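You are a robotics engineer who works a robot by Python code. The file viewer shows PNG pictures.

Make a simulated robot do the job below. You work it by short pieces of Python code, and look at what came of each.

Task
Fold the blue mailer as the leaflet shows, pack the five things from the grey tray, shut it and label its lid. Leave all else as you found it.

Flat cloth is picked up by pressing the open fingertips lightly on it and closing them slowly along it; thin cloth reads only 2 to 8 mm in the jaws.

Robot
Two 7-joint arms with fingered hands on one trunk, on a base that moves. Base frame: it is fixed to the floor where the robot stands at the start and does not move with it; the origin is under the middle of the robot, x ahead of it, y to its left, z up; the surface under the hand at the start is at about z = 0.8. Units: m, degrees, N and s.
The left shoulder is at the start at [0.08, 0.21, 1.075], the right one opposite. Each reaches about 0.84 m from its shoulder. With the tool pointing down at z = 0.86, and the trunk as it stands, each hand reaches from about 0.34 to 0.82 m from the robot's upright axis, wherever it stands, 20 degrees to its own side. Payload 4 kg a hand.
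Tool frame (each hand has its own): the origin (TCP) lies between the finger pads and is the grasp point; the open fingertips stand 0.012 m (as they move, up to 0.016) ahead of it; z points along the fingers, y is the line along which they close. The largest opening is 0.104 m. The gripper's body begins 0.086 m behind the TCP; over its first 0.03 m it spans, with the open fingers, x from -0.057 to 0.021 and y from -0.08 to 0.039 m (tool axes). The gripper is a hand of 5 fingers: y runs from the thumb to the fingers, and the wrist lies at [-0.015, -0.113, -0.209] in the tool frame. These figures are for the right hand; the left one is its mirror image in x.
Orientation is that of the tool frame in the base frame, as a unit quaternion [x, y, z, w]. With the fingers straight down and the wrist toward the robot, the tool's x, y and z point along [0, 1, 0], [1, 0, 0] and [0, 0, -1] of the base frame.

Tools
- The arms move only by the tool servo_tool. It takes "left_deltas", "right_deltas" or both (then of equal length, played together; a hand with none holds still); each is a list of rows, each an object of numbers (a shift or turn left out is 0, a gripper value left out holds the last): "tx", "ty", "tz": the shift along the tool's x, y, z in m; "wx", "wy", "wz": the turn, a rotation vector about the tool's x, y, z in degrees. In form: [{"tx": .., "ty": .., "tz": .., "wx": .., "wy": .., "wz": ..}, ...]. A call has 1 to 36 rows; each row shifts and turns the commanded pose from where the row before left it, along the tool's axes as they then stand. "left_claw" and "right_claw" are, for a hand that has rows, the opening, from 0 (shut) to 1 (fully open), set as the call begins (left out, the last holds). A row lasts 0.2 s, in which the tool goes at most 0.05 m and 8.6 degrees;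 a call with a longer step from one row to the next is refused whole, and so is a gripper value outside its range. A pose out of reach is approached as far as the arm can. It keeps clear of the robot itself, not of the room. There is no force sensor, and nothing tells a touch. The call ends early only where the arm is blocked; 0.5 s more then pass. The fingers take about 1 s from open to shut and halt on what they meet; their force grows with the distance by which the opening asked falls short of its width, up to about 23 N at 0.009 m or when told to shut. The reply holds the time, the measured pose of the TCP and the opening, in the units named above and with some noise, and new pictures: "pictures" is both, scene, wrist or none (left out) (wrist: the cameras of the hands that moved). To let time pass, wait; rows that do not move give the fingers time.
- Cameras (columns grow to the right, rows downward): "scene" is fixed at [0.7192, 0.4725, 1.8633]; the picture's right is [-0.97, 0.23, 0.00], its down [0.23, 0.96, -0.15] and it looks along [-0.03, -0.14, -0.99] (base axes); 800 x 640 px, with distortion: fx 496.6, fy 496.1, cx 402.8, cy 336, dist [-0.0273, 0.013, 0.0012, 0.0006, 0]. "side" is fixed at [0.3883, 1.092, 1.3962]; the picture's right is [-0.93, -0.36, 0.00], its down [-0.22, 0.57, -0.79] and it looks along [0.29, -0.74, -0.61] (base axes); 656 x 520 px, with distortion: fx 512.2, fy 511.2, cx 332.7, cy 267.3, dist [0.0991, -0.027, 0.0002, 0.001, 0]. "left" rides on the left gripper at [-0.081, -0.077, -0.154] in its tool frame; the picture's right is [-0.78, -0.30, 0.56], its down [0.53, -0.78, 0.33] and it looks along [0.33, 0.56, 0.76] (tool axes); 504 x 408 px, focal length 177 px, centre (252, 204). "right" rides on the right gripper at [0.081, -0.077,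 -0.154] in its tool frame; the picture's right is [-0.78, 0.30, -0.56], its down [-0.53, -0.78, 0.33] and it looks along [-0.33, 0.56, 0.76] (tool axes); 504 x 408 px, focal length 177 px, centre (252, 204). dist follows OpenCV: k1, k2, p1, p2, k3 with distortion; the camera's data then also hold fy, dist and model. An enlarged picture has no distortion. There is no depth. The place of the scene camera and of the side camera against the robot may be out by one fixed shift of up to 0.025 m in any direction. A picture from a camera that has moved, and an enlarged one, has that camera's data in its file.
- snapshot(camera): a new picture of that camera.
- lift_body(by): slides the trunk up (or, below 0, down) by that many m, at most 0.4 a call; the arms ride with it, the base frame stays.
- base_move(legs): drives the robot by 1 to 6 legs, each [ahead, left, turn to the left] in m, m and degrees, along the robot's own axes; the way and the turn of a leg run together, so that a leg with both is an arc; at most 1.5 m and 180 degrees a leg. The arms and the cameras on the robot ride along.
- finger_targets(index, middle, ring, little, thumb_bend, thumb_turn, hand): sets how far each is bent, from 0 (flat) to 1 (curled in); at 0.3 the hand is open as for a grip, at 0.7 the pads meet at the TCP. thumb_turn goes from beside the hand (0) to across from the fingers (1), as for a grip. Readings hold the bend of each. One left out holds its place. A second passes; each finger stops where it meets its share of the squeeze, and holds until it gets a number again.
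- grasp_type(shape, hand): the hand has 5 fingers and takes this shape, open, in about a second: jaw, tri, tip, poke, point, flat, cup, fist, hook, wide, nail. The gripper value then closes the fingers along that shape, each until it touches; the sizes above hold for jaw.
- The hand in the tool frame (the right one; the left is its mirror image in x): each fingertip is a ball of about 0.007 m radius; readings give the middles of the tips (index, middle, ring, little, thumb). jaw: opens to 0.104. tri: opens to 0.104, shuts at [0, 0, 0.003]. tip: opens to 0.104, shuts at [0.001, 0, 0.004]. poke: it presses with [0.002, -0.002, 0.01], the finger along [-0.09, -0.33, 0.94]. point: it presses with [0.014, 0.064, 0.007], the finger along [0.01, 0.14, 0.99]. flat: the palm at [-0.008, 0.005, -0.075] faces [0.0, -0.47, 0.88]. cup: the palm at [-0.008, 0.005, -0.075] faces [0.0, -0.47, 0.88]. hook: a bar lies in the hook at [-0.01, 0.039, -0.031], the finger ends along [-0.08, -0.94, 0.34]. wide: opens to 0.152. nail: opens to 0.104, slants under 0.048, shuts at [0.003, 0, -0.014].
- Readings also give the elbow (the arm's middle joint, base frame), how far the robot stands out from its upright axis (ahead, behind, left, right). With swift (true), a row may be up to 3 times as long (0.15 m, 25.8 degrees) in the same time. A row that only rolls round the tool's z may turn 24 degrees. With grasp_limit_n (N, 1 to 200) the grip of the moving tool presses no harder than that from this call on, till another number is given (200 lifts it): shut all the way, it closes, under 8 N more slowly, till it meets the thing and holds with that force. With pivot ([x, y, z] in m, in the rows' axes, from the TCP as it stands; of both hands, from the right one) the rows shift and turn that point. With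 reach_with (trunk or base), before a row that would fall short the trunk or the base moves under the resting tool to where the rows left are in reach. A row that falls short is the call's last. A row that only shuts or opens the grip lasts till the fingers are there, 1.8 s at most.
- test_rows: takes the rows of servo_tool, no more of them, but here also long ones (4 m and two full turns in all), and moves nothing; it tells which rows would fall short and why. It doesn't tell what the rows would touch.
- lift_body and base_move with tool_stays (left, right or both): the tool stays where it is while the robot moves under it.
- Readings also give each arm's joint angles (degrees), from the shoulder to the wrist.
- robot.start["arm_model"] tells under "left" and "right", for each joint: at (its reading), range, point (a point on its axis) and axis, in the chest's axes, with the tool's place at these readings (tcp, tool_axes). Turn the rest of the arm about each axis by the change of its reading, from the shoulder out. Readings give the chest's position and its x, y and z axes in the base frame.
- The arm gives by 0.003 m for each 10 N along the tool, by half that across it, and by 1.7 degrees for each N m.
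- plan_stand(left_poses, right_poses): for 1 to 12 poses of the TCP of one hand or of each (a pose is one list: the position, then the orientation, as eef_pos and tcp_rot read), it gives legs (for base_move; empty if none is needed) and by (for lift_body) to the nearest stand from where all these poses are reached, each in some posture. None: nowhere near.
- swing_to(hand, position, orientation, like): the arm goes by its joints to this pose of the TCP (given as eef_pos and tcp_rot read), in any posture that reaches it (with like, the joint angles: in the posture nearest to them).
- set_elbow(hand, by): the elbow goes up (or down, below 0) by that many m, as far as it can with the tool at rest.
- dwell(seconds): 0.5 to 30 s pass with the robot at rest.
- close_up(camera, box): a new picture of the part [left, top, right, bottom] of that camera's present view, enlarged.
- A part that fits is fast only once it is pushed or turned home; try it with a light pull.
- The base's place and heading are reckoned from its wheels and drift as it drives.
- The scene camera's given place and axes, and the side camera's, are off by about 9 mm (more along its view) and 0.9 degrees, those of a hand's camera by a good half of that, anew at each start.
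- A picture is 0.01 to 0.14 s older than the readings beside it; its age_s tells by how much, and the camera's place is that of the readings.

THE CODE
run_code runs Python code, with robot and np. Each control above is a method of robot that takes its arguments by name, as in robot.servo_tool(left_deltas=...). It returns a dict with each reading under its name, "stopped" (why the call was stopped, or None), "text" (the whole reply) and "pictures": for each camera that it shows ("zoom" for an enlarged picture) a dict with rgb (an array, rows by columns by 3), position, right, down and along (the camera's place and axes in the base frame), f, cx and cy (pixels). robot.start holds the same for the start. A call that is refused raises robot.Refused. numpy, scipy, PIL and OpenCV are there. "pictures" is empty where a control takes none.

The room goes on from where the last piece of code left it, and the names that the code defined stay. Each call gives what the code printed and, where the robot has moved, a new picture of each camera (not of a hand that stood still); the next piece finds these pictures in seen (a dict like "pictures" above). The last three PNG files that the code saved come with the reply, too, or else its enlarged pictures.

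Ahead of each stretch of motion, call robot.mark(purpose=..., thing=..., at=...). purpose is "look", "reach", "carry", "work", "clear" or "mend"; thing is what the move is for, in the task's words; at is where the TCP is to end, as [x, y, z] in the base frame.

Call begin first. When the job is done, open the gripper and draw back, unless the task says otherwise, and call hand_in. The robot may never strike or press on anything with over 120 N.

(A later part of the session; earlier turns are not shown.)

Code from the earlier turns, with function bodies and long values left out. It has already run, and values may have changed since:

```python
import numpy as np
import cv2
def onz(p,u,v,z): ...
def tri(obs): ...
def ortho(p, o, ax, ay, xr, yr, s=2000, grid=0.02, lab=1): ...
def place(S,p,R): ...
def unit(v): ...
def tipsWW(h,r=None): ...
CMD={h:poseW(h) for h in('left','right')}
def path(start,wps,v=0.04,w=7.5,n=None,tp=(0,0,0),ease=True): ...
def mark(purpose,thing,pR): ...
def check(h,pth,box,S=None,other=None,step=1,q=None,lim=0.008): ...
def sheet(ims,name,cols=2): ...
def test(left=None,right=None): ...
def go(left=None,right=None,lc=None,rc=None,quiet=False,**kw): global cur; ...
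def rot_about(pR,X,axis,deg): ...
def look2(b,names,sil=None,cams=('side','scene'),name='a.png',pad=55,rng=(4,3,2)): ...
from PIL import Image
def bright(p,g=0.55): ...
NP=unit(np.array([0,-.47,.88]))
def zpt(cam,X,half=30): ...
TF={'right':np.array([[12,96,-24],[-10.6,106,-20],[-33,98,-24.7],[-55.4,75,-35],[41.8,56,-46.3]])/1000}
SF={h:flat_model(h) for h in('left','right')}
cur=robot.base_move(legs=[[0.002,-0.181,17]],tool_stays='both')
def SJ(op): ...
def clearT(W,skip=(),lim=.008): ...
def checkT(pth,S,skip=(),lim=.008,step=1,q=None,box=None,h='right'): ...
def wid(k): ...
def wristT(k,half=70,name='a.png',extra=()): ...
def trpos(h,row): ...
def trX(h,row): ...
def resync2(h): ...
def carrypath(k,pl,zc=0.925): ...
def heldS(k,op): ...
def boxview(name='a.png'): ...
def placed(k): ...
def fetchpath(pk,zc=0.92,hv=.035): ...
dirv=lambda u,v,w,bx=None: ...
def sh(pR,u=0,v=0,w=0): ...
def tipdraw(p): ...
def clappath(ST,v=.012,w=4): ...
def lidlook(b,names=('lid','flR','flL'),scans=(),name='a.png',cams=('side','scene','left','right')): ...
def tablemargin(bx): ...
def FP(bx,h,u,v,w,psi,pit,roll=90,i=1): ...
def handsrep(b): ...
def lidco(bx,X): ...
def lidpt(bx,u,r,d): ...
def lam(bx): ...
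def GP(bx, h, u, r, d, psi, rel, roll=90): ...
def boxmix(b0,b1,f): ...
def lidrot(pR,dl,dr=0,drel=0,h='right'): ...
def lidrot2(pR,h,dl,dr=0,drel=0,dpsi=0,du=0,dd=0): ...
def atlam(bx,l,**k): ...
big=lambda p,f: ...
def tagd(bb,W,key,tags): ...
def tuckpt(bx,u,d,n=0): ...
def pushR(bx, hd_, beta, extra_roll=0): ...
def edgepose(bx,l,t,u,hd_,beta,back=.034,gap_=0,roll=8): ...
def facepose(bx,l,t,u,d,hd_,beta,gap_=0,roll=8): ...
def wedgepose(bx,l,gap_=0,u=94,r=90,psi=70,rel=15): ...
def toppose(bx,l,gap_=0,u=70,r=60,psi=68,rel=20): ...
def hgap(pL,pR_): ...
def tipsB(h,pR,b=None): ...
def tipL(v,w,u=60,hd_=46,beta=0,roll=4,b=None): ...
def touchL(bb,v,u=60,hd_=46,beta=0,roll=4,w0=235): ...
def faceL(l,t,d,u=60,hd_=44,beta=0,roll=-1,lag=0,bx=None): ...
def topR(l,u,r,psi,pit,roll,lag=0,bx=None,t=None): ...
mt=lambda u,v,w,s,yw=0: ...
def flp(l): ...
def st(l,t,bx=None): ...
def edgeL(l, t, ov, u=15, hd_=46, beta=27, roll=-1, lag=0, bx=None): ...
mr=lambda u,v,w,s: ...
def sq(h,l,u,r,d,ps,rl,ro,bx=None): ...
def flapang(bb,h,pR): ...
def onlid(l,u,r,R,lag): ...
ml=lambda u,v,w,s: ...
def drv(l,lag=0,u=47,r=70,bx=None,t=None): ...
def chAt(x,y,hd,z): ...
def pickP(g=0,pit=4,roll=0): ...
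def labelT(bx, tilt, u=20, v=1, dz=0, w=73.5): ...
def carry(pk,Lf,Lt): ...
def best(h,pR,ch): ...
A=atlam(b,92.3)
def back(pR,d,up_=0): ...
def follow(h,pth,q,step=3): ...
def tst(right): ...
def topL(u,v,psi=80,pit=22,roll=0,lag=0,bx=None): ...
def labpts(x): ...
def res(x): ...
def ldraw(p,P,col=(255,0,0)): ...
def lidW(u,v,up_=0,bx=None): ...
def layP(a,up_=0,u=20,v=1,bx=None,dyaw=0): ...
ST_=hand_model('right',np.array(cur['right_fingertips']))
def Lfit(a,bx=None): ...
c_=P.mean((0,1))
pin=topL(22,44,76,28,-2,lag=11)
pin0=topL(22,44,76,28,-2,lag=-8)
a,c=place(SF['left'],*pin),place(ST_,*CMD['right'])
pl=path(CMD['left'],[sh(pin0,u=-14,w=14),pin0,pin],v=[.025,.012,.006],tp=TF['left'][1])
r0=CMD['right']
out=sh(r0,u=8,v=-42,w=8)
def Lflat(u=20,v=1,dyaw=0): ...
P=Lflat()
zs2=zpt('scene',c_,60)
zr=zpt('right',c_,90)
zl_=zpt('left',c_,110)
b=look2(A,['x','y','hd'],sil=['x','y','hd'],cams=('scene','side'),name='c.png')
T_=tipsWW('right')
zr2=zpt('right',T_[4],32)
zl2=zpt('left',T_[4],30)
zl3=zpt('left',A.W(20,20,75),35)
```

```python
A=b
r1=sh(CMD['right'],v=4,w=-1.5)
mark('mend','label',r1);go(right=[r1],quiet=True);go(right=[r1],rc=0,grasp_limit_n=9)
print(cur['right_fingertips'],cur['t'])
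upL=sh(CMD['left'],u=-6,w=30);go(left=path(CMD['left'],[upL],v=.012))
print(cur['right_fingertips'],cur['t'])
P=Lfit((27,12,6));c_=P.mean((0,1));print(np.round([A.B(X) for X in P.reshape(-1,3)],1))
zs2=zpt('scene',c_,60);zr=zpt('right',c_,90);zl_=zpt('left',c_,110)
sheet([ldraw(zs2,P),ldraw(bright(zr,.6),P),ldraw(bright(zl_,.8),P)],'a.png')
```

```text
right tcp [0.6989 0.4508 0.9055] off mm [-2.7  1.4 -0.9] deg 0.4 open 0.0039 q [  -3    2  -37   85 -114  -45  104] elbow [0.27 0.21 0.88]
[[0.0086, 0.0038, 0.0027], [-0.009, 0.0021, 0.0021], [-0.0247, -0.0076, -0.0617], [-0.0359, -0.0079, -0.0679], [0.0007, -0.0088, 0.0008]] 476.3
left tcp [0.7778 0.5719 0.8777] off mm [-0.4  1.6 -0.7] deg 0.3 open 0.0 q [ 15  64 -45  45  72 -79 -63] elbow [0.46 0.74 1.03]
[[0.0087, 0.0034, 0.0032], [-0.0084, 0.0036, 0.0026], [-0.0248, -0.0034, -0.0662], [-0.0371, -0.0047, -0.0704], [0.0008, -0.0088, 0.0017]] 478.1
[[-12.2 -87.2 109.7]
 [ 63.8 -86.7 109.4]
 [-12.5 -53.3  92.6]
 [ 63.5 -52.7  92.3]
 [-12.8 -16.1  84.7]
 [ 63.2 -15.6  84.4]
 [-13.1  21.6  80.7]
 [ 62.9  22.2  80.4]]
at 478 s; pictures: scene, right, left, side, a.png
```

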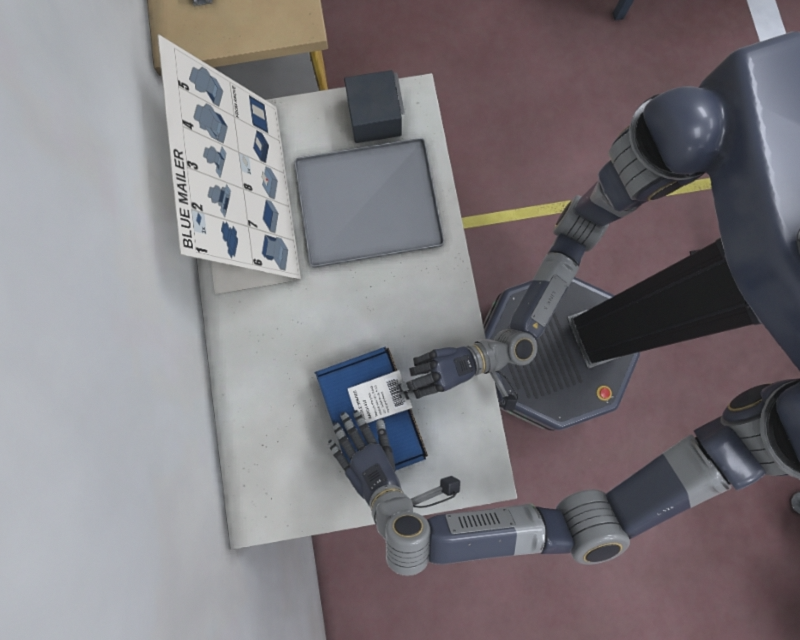

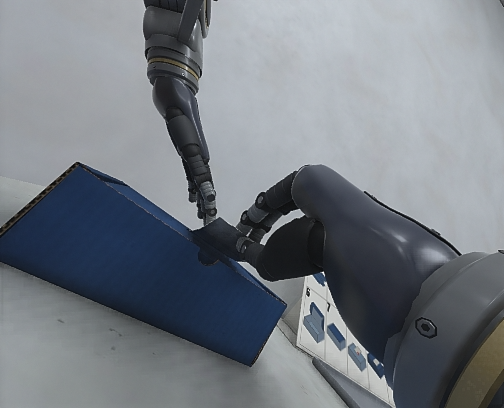

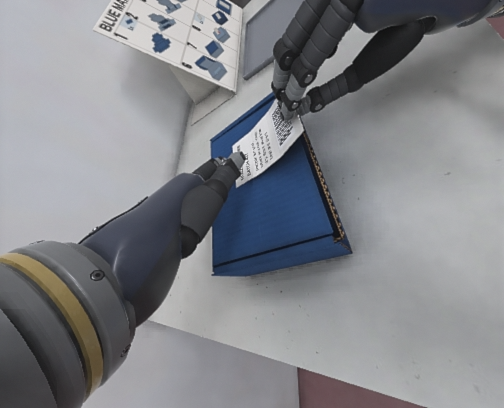

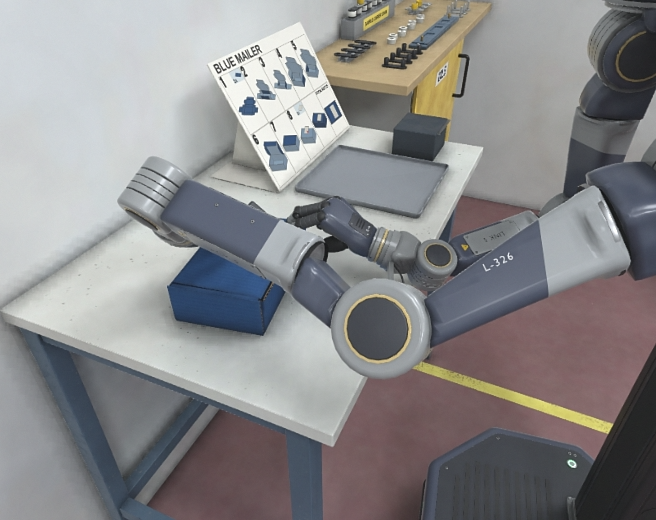

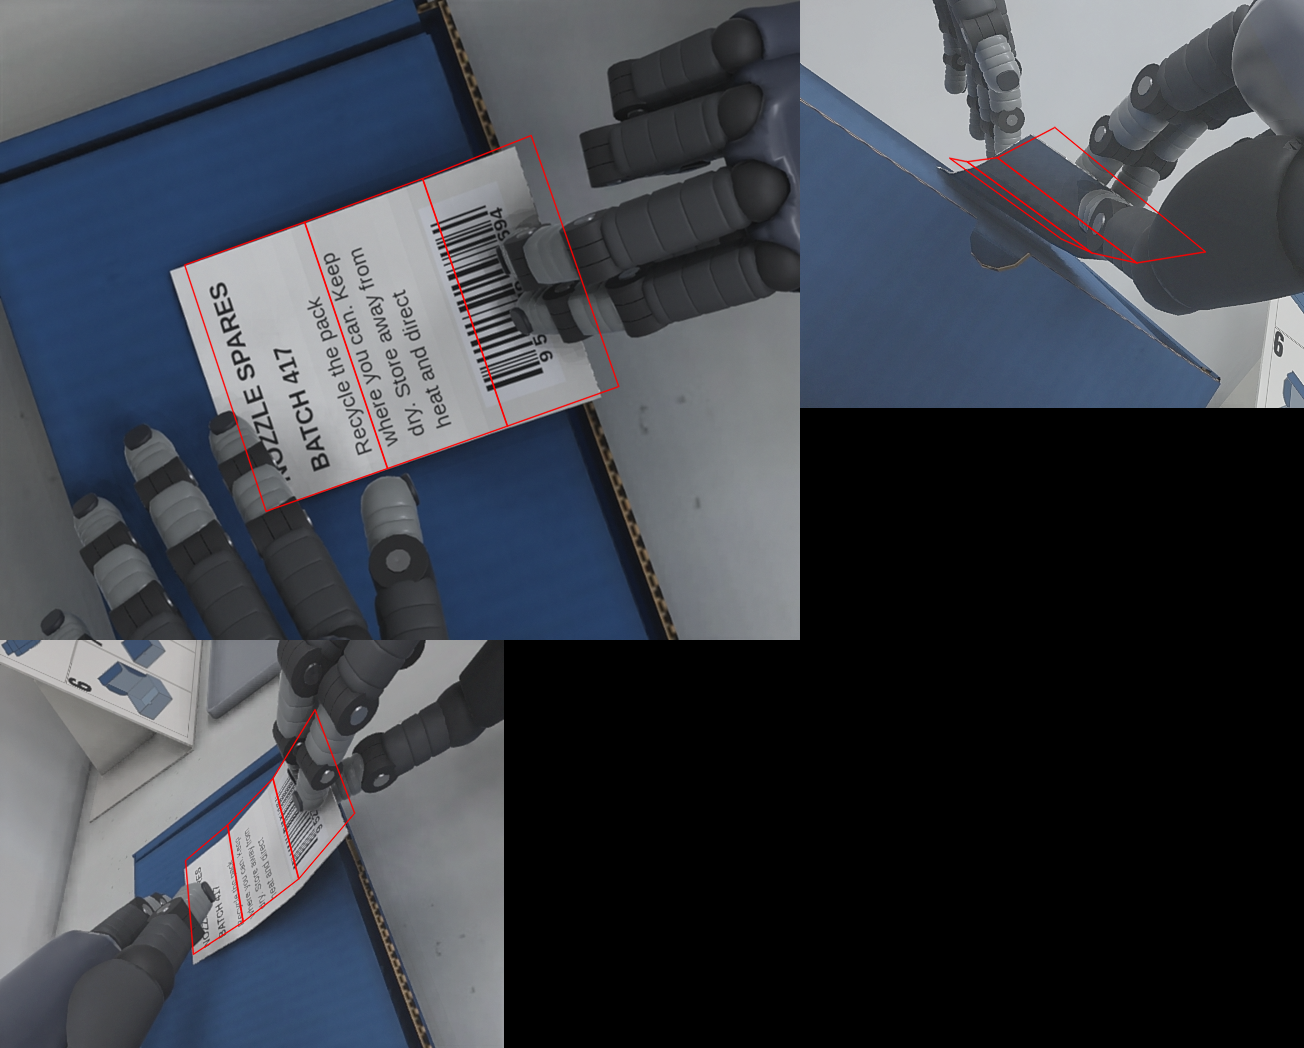

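```python
FR=A.B(onz(zs2,170,270,.8725));NR=A.B(onz(zs2,517,146,.9035));NL=A.B(onz(zs2,602,393,.9035));print(FR,NR,NL)
yaw=np.degrees(np.arctan2(NR[1]-NL[1],NR[0]-NL[0]));yaw2=np.degrees(np.arctan2(NR[0]-FR[0],FR[1]-NR[1]));print(yaw,yaw2)
du=20-(FR[0]+NR[0])/2+38;dv=58.5-FR[1];print(du,dv)
r0=CMD['right'];tg=rot_about(sh(r0,u=du,v=dv,w=-3),r0[0]+dirv(du,dv+45,0),[0,0,1.],-(yaw+yaw2)/2)
p=path(r0,[sh(r0,u=du*.4,v=dv*.4,w=2),tg],v=.007)
mark('mend','label',tg);go(right=p+[p[-1]])
P=Lflat();c_=P.mean((0,1));zs2=zpt('scene',c_,60);zr=zpt('right',c_,90);zl_=zpt('left',c_,110)
sheet([ldraw(zs2,P),bright(zr,.6),bright(zl_,.8)],'a.png')
```

```text
[63.285 27.436 72.7  ] [ 62.5376 -81.9631 103.7   ] [-12.5312 -82.302  103.7   ]
0.25869764175609805 -0.39142759189792825
-4.911301911351686 31.064021855313783
right tcp [0.7309 0.4574 0.9032] off mm [-1.2  0.  -0.2] deg 0.3 open 0.0026 q [  -4    8  -37   80 -111  -45  105] elbow [0.3  0.21 0.88]
at 480 s; pictures: scene, right, side, a.png
```

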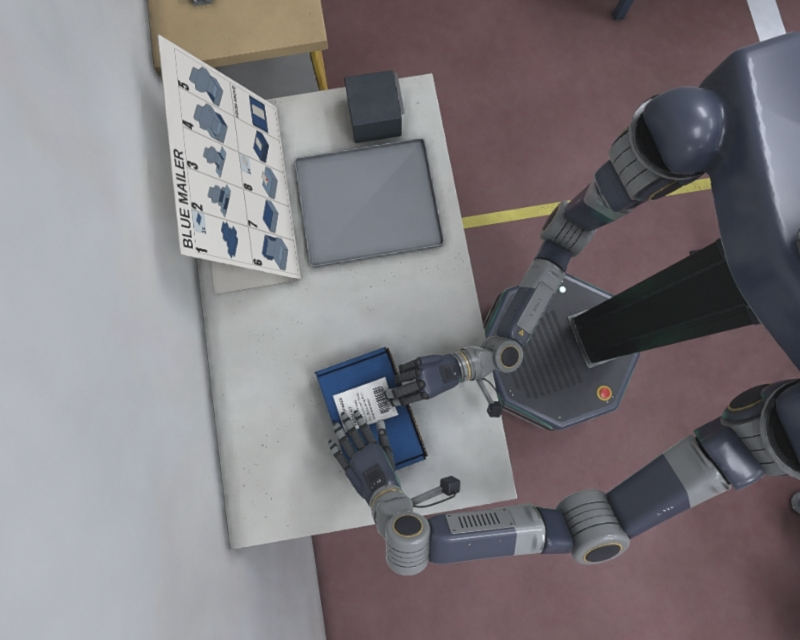

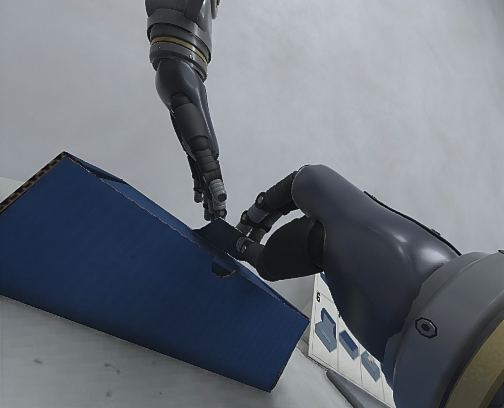

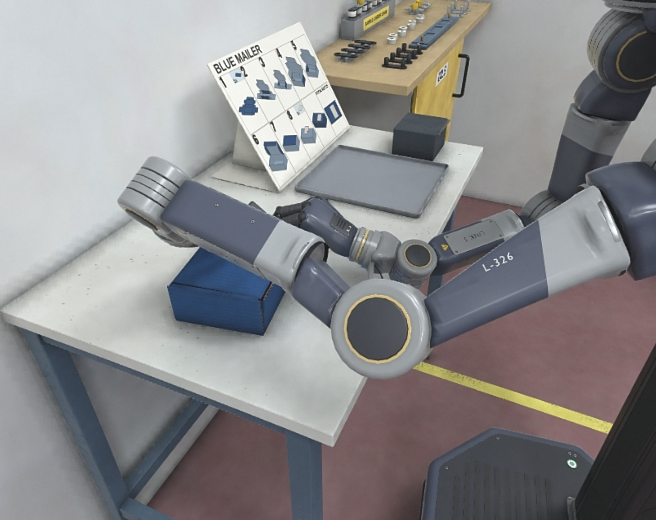

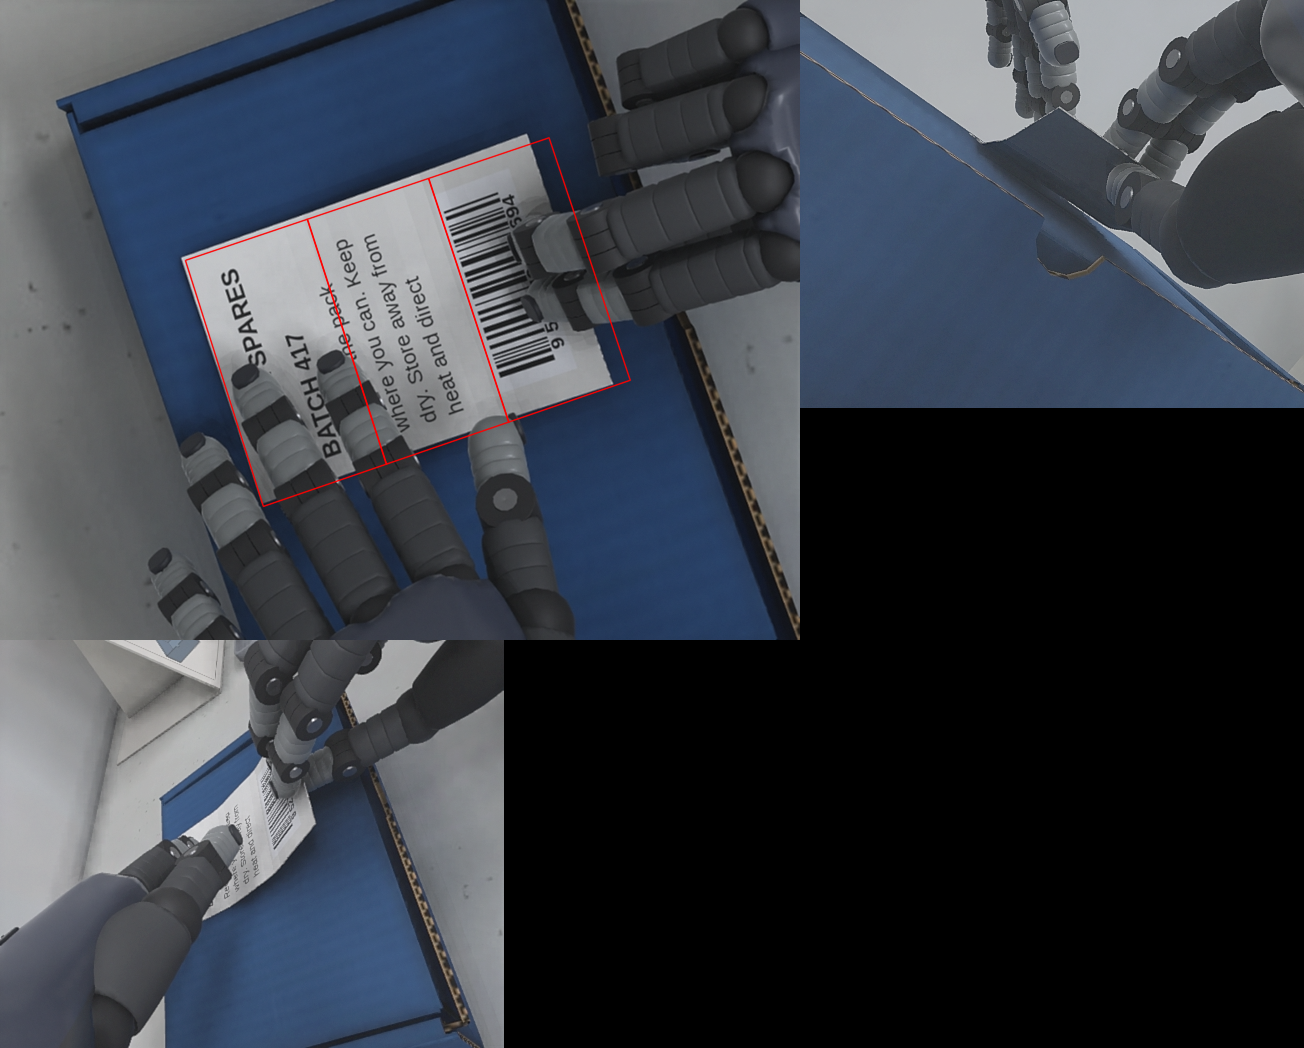

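```python
pin0=topL(22,42,76,28,-1,lag=-2);pin=sh(topL(22,42,76,28,-1,lag=17),u=-3.5)
pl=path(CMD['left'],[pin0,pin],v=[.010,.006],tp=TF['left'][1])
mark('work','label',pin);go(left=pl+[pl[-1]]*2)
r0=CMD['right'];mark('clear','label',sh(r0,v=-20))
go(right=[r0],rc=.13,grasp_limit_n=12);print(cur['t'],cur['right_fingertips'])
go(right=path(r0,[sh(r0,v=-14,w=1)],v=.005))
print([np.round(A.B(X)).astype(int).tolist() for X in tipsWW('left')],np.round((np.array(cur['left_fingertips'])-TF['left'])@NP*1000,1))
zs2=zpt('scene',c_,60);zr=zpt('right',c_,90);zl_=zpt('left',c_,110)
sheet([ldraw(zs2,P),bright(zr,.6),bright(zl_,.8)],'a.png')
```

```text
left tcp [0.7755 0.5632 0.8491] off mm [ 1.2 -2.6  6.6] deg 2.4 open 0.0 q [ 15  61 -46  43  74 -75 -66] elbow [0.46 0.74 1.02]
right tcp [0.7306 0.4573 0.9034] off mm [-1.5 -0.1  0. ] deg 0.3 open 0.0129 q [  -4    8  -37   80 -111  -45  105] elbow [0.3  0.21 0.87]
483.8 [[0.0082, 0.0088, 0.0027], [-0.0083, 0.0065, 0.0033], [-0.0248, -0.0034, -0.0662], [-0.0371, -0.0047, -0.0704], [0.0026, -0.0148, 0.0028]]
right tcp [0.7172 0.458  0.9027] off mm [-1.   2.  -1.7] deg 0.4 open 0.014 q [  -4    6  -38   82 -111  -45  104] elbow [0.29 0.21 0.87]
[[17, 15, 82], [23, 39, 79], [9, 60, 82], [-19, 77, 94], [-16, -21, 101]] [-1.  -1.5  0.4 -1.6 -1.1]
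at 486 s; pictures: scene, right, left, side, a.png
```

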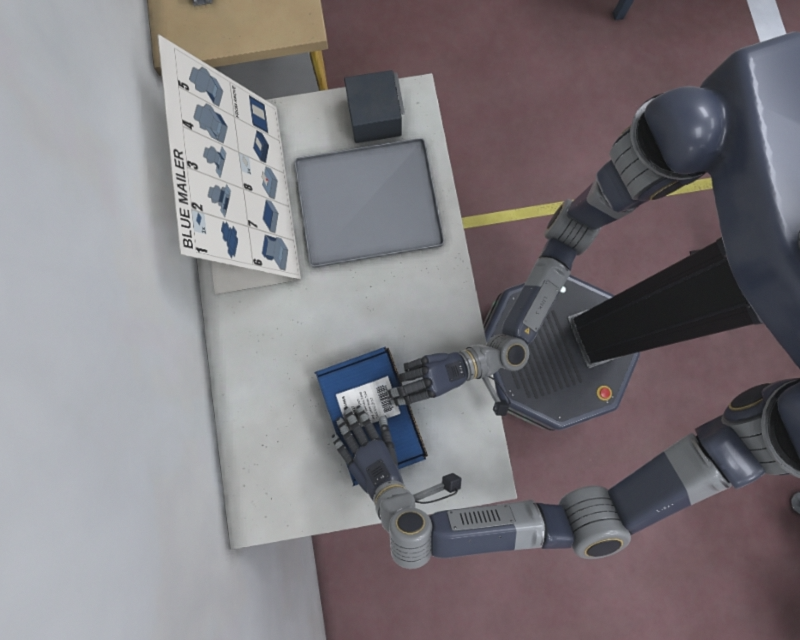

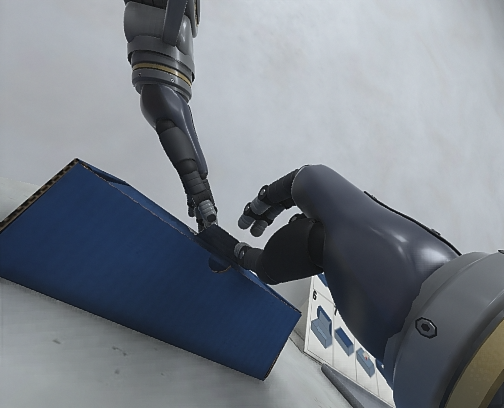

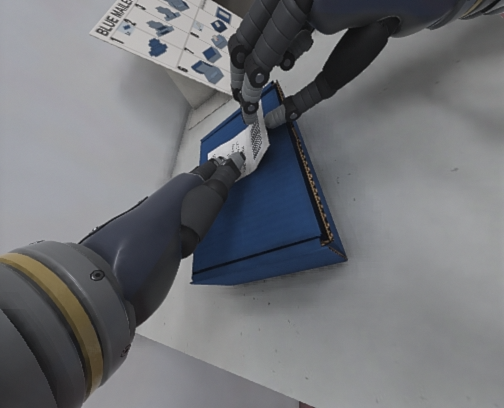

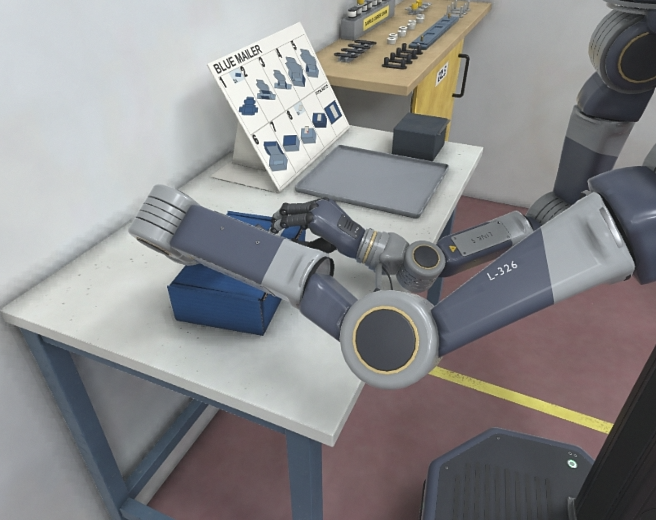

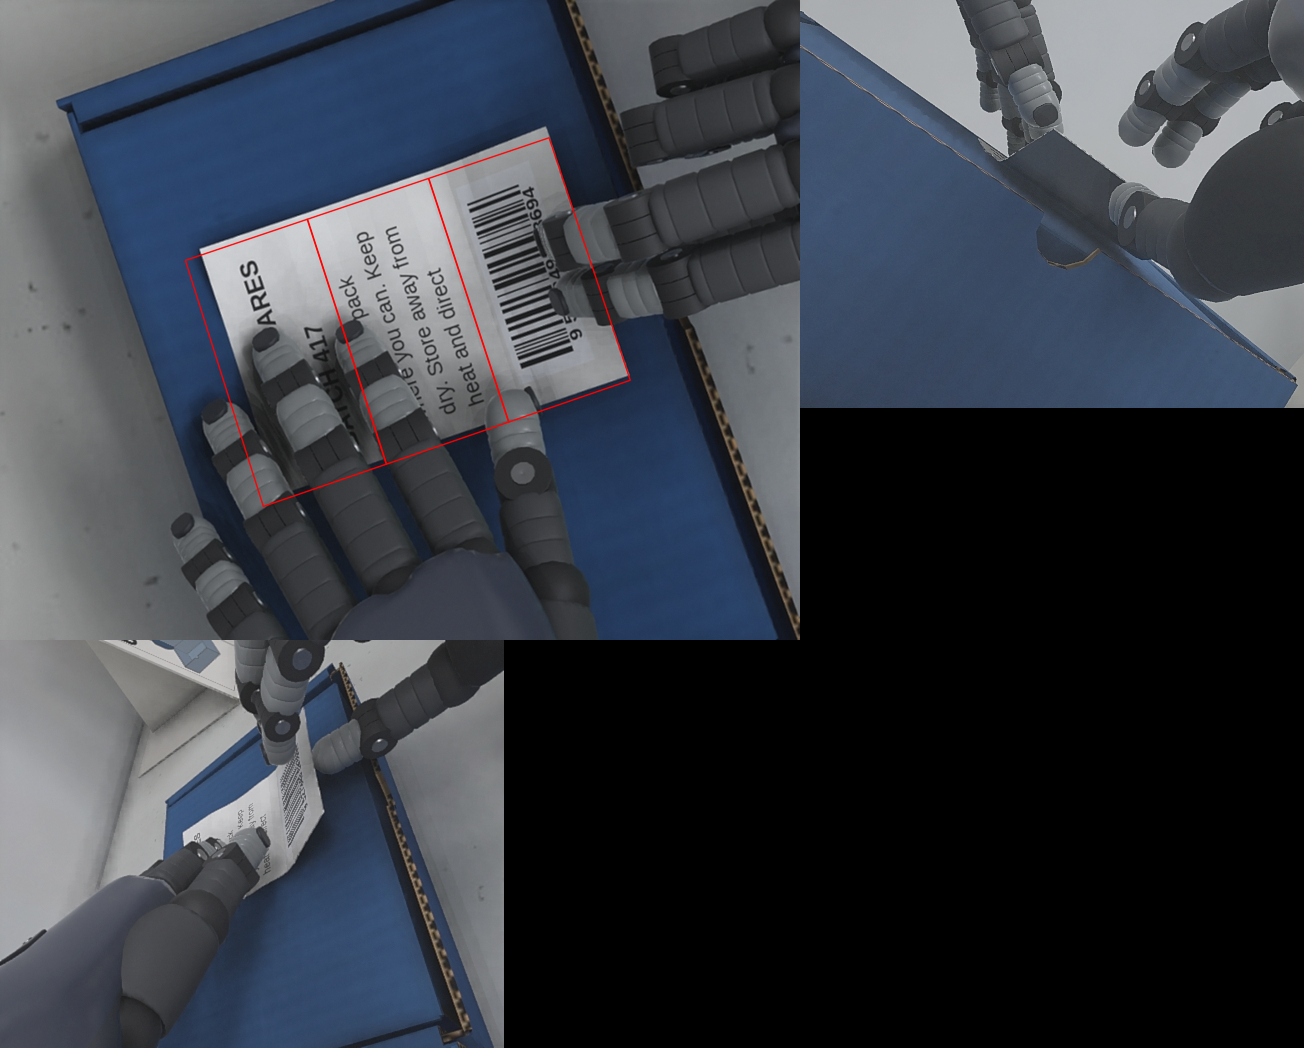

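```python
T_=tipsWW('right');zr2=zpt('right',T_[4]+dirv(-10,12,0),45);zl2=zpt('left',T_[4],35);zl3=zpt('left',A.W(20,10,78),45);zs3=zpt('side',T_[4],35)
sheet([cv2.resize(bright(z,.55)['rgb'],None,fx=1.4,fy=1.4,interpolation=cv2.INTER_CUBIC) for z in (zr2,zl2,zl3)]+[bright(zs3,.7)['rgb']],'b.png')
print([np.round(A.B(X),1).tolist() for X in T_])
print(tri([(zs2,630,379),(zl_,323,810-640),(zr,1053-800,130)]),A.B(tri([(zs2,630,379),(zl_,323,810-640),(zr,1053-800,130)])[0]))
print(A.B(tri([(zs2,199,248),(zl_,183,830-640)])[0]))
```

```text
[[10.0, -50.8, 112.6], [26.9, -51.8, 113.7], [40.1, -117.1, 119.6], [50.9, -122.8, 122.1], [21.4, -62.8, 88.9]]
(array([0.7177, 0.4949, 0.8949]), [0.0006, 0.0011, 0.0008]) [-17.1652 -56.2128  95.1059]
[59.7573 51.8316 79.3892]
at 486 s; pictures: b.png
```

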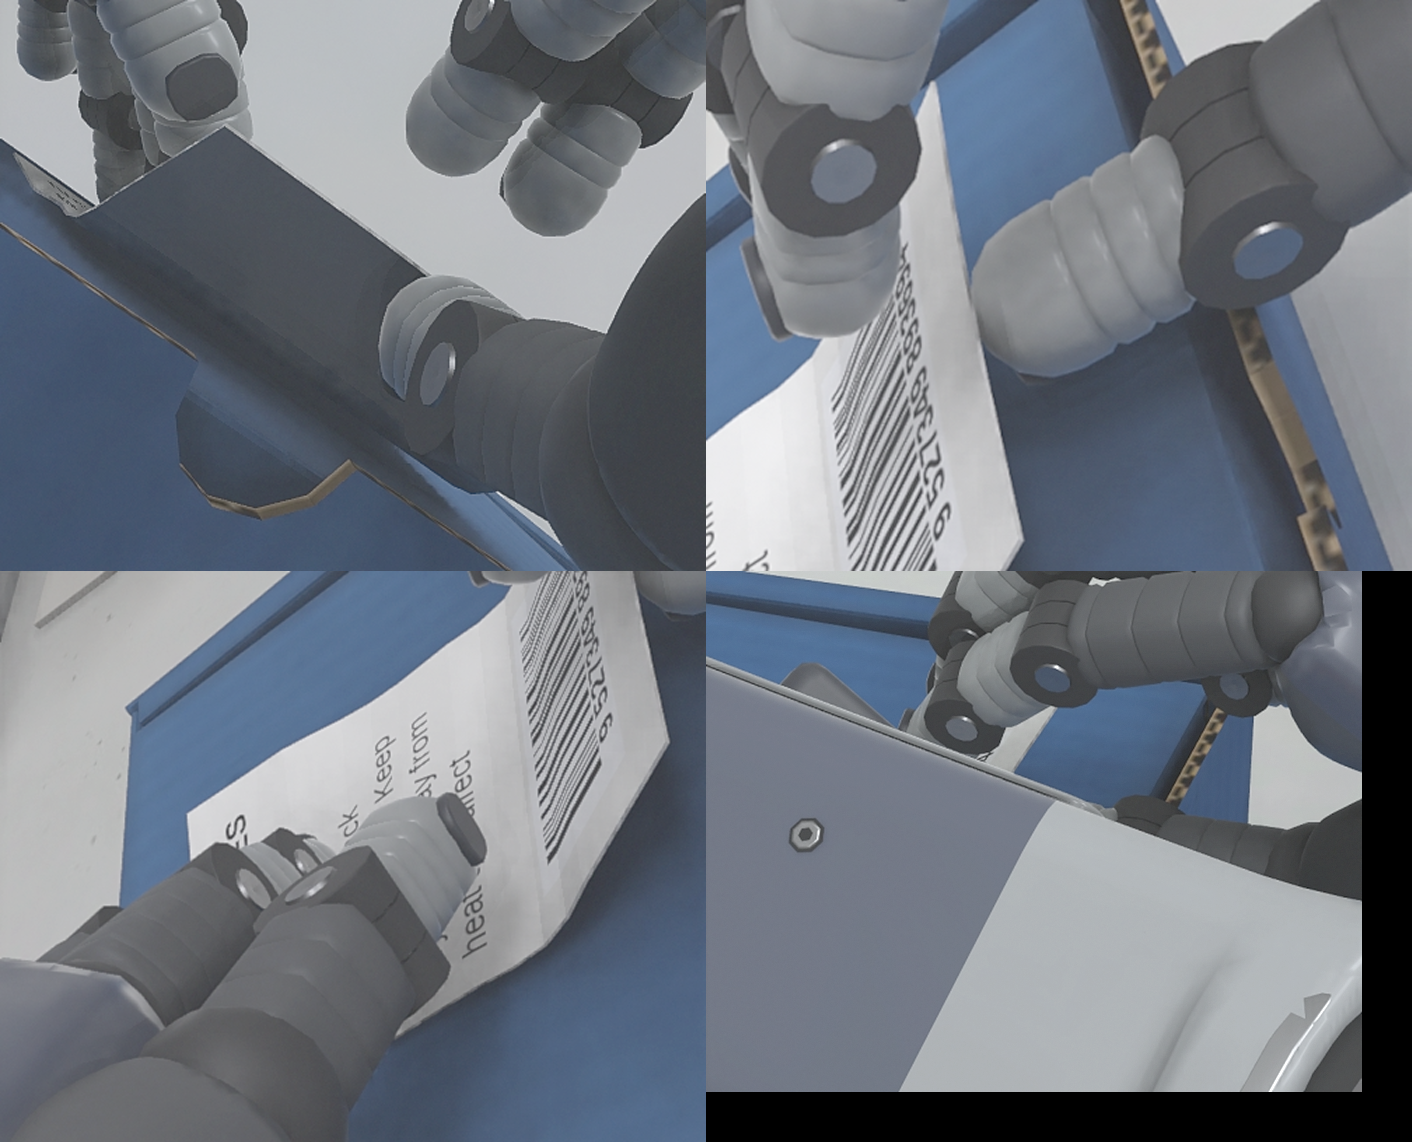

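```python
r0=CMD['right'];o2=sh(r0,u=4,v=-24,w=4)
l1=sh(CMD['left'],v=6,u=-1)
mark('clear','label',o2);go(right=path(r0,[o2],v=.007),left=path(CMD['left'],[l1],v=.002))
print([np.round(A.B(X)).astype(int).tolist() for X in tipsWW('left')],np.round((np.array(cur['left_fingertips'])-TF['left'])@NP*1000,1))
zs2=zpt('scene',c_,60);zr=zpt('right',c_,90);zl_=zpt('left',c_,110)
sheet([ldraw(zs2,P),bright(zr,.6),bright(zl_,.8),ldraw(bright(zl_,.8),P)],'a.png')
```

```text
left tcp [0.7806 0.5632 0.8523] off mm [ 0.5 -4.3  9.8] deg 3.3 open 0.0001 q [ 14  62 -45  40  75 -75 -69] elbow [0.46 0.74 1.02]
right tcp [0.6931 0.4506 0.9077] off mm [-1.6  0.9 -0.7] deg 0.3 open 0.0148 q [  -4    2  -37   86 -114  -45  103] elbow [0.26 0.2  0.88]
[[16, 21, 82], [22, 45, 78], [8, 66, 83], [-20, 83, 95], [-17, -15, 101]] [-1.  -0.3  0.4 -1.6 -1.1]
at 487 s; pictures: scene, right, left, side, a.png
```

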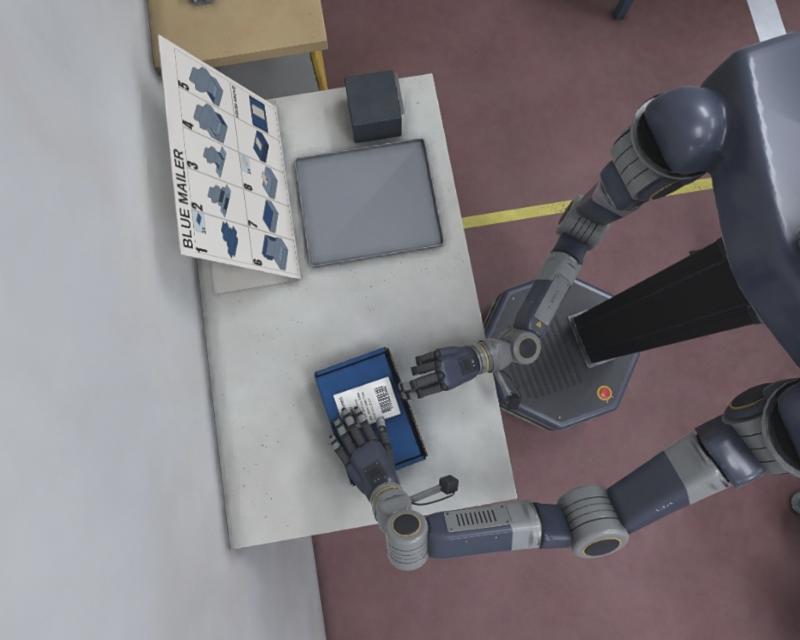

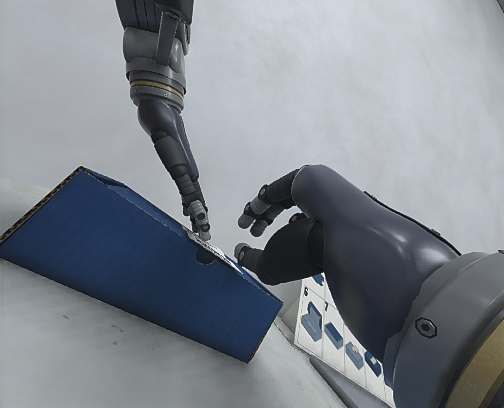

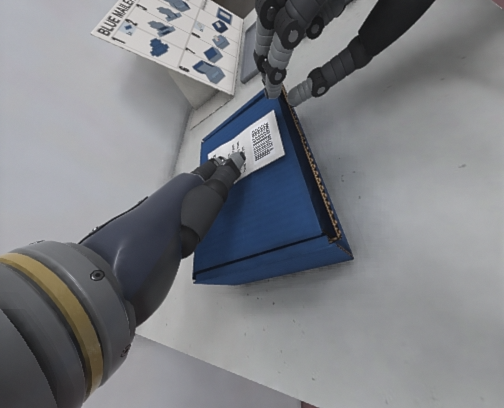

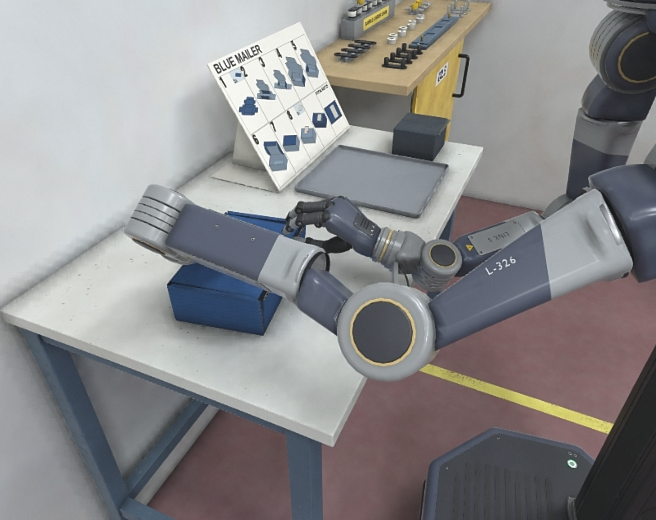

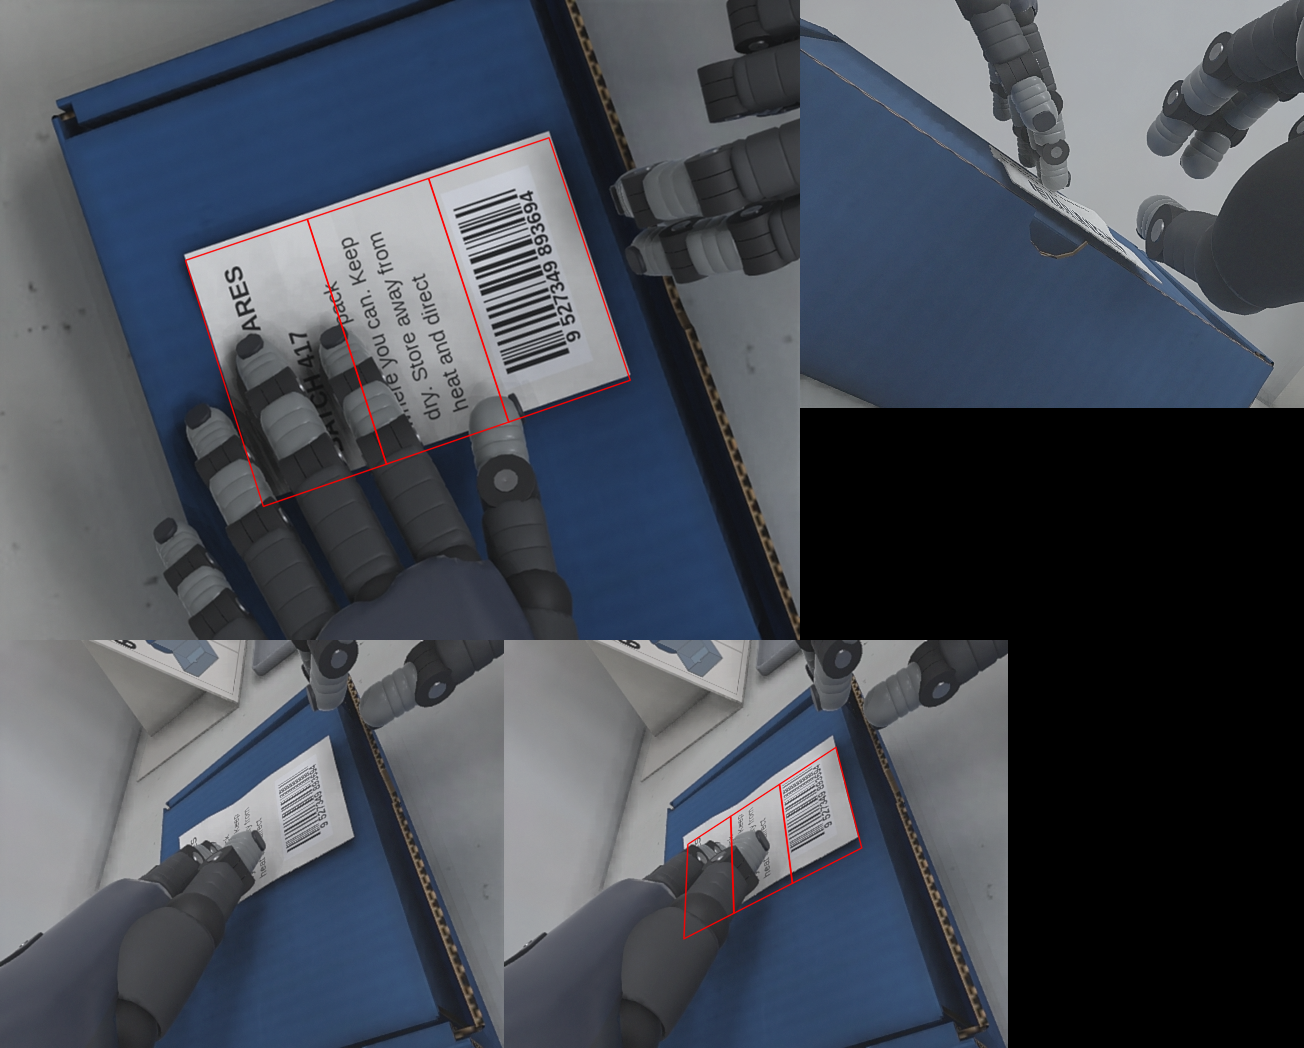

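```python
l2=sh(CMD['left'],w=13,u=1)
mark('mend','label',l2);go(left=path(CMD['left'],[l2],v=.004)+[l2])
print([np.round(A.B(X)).astype(int).tolist() for X in tipsWW('left')],np.round((np.array(cur['left_fingertips'])-TF['left'])@NP*1000,1))
zs2=zpt('scene',c_,75);zr=zpt('right',c_,70);zl_=zpt('left',c_,110)
ux,vx=unit(dirv(1000,0,0)),unit(dirv(0,1000,0))
Image.fromarray(ortho(zs2,A.W(0,0,71.5),ux,vx,(-.13,.13),(-.095,.095),s=4500,grid=.02)).save('a.png');sheet([bright(zr,.6),bright(zl_,.8)],'b.png')
```

```text
left tcp [0.7809 0.5623 0.8599] off mm [ 0.7 -4.2  4.4] deg 1.6 open 0.0001 q [ 14  63 -45  42  74 -76 -66] elbow [0.46 0.74 1.03]
[[18, 23, 88], [18, 49, 79], [9, 67, 88], [-19, 84, 100], [-15, -14, 108]] [-1.   4.9  0.4 -1.6 -1.1]
at 489 s; pictures: scene, left, side, a.png, b.png
```

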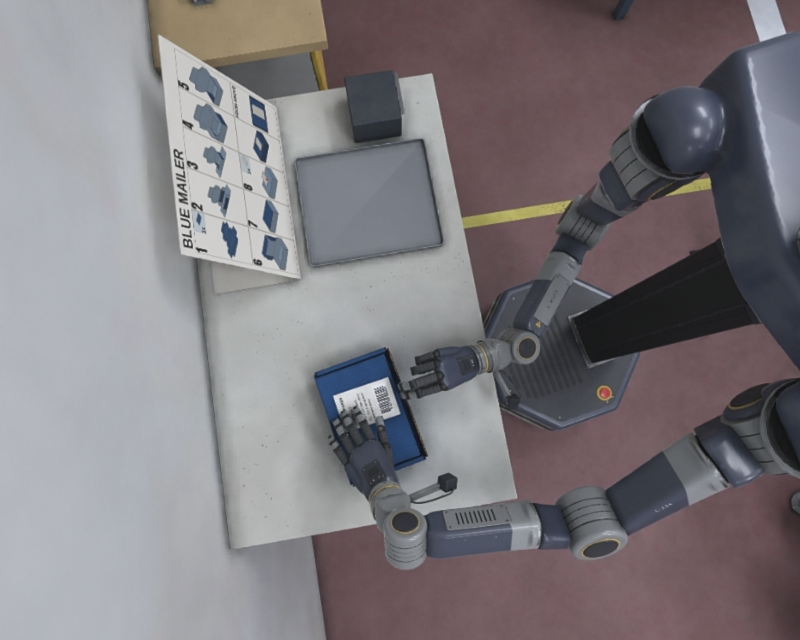

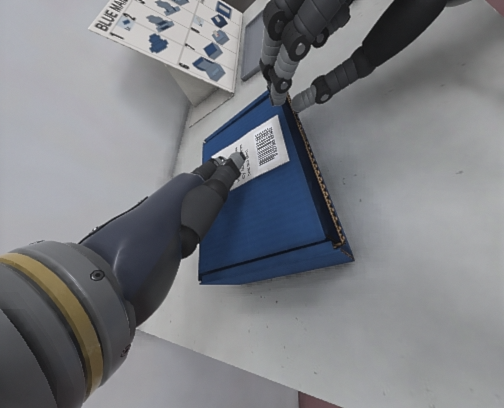

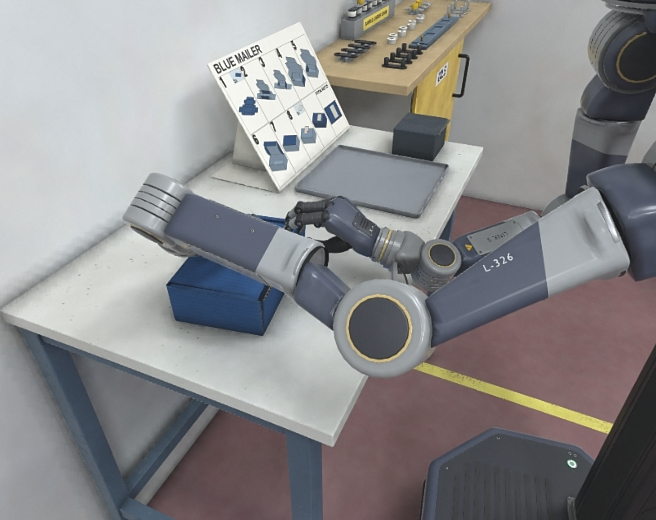

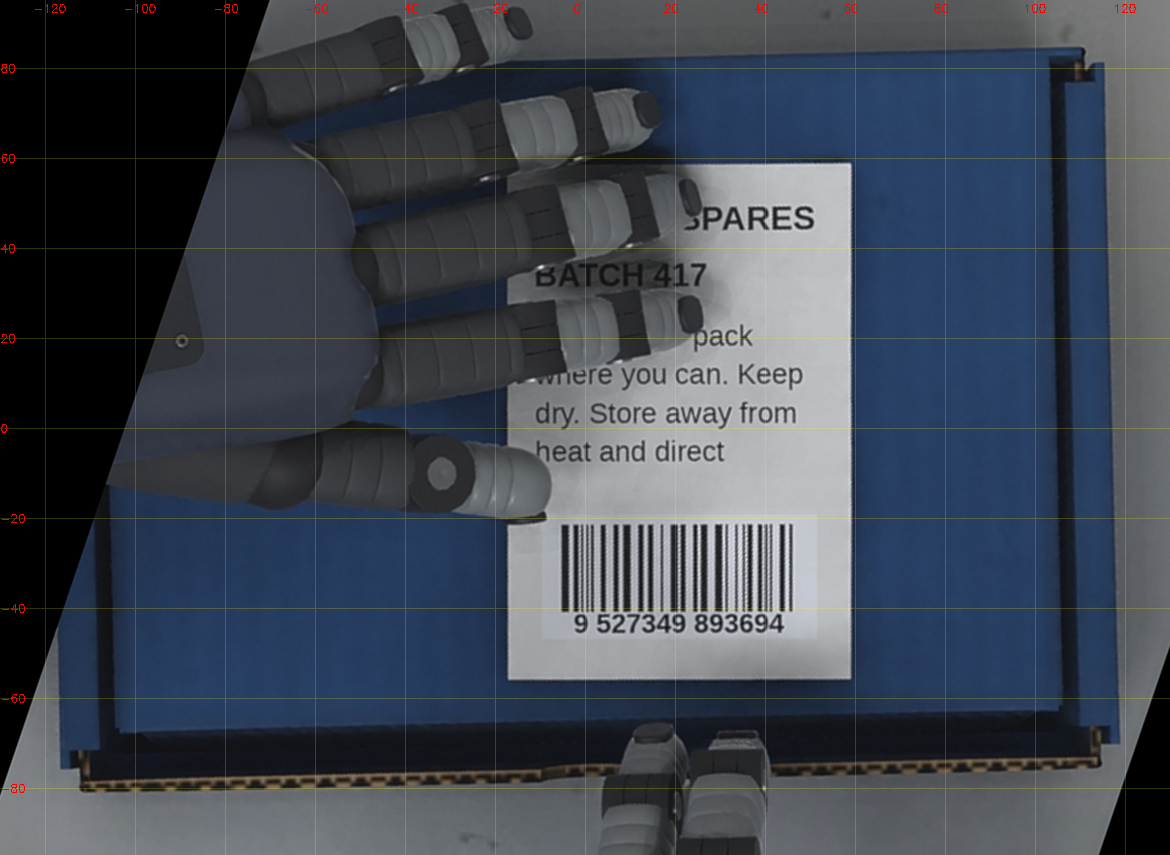

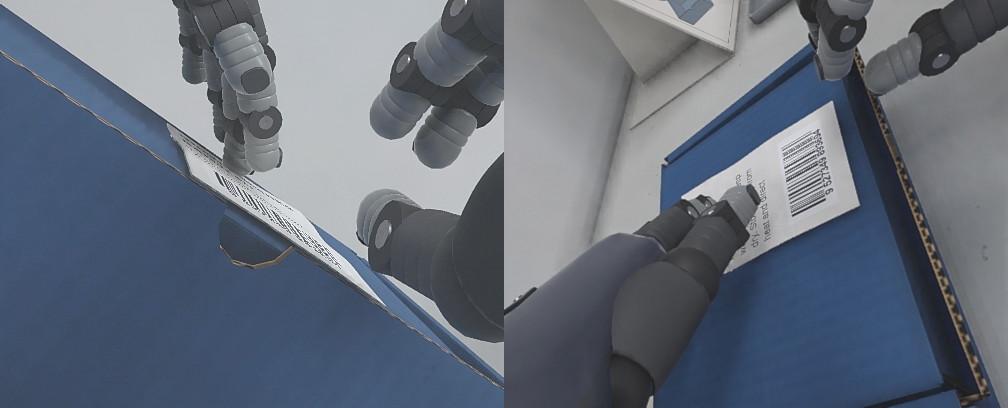

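```python
l3=sh(CMD['left'],v=7.5,w=1,u=-1.5)
mark('mend','label',l3);go(left=path(CMD['left'],[l3],v=.002)+[l3])
print([np.round(A.B(X)).astype(int).tolist() for X in tipsWW('left')],np.round((np.array(cur['left_fingertips'])-TF['left'])@NP*1000,1))
zs2=zpt('scene',A.W(0,0,71),90);zr=zpt('right',c_,70);zl_=zpt('left',c_,110)
Image.fromarray(ortho(zs2,A.W(0,0,71.5),ux,vx,(-.13,.13),(-.095,.095),s=4500,grid=.02)).save('a.png');sheet([bright(zr,.6),bright(zl_,.8)],'b.png')
```

```text
left tcp [0.7861 0.5685 0.8585] off mm [-1.4 -0.2  2. ] deg 0.9 open 0.0001 q [ 13  65 -45  38  74 -76 -68] elbow [0.47 0.73 1.03]
[[12, 29, 85], [15, 54, 79], [4, 73, 85], [-24, 90, 98], [-20, -8, 106]] [-1.   2.2  0.4 -1.6 -1.1]
at 491 s; pictures: scene, left, side, a.png, b.png
```

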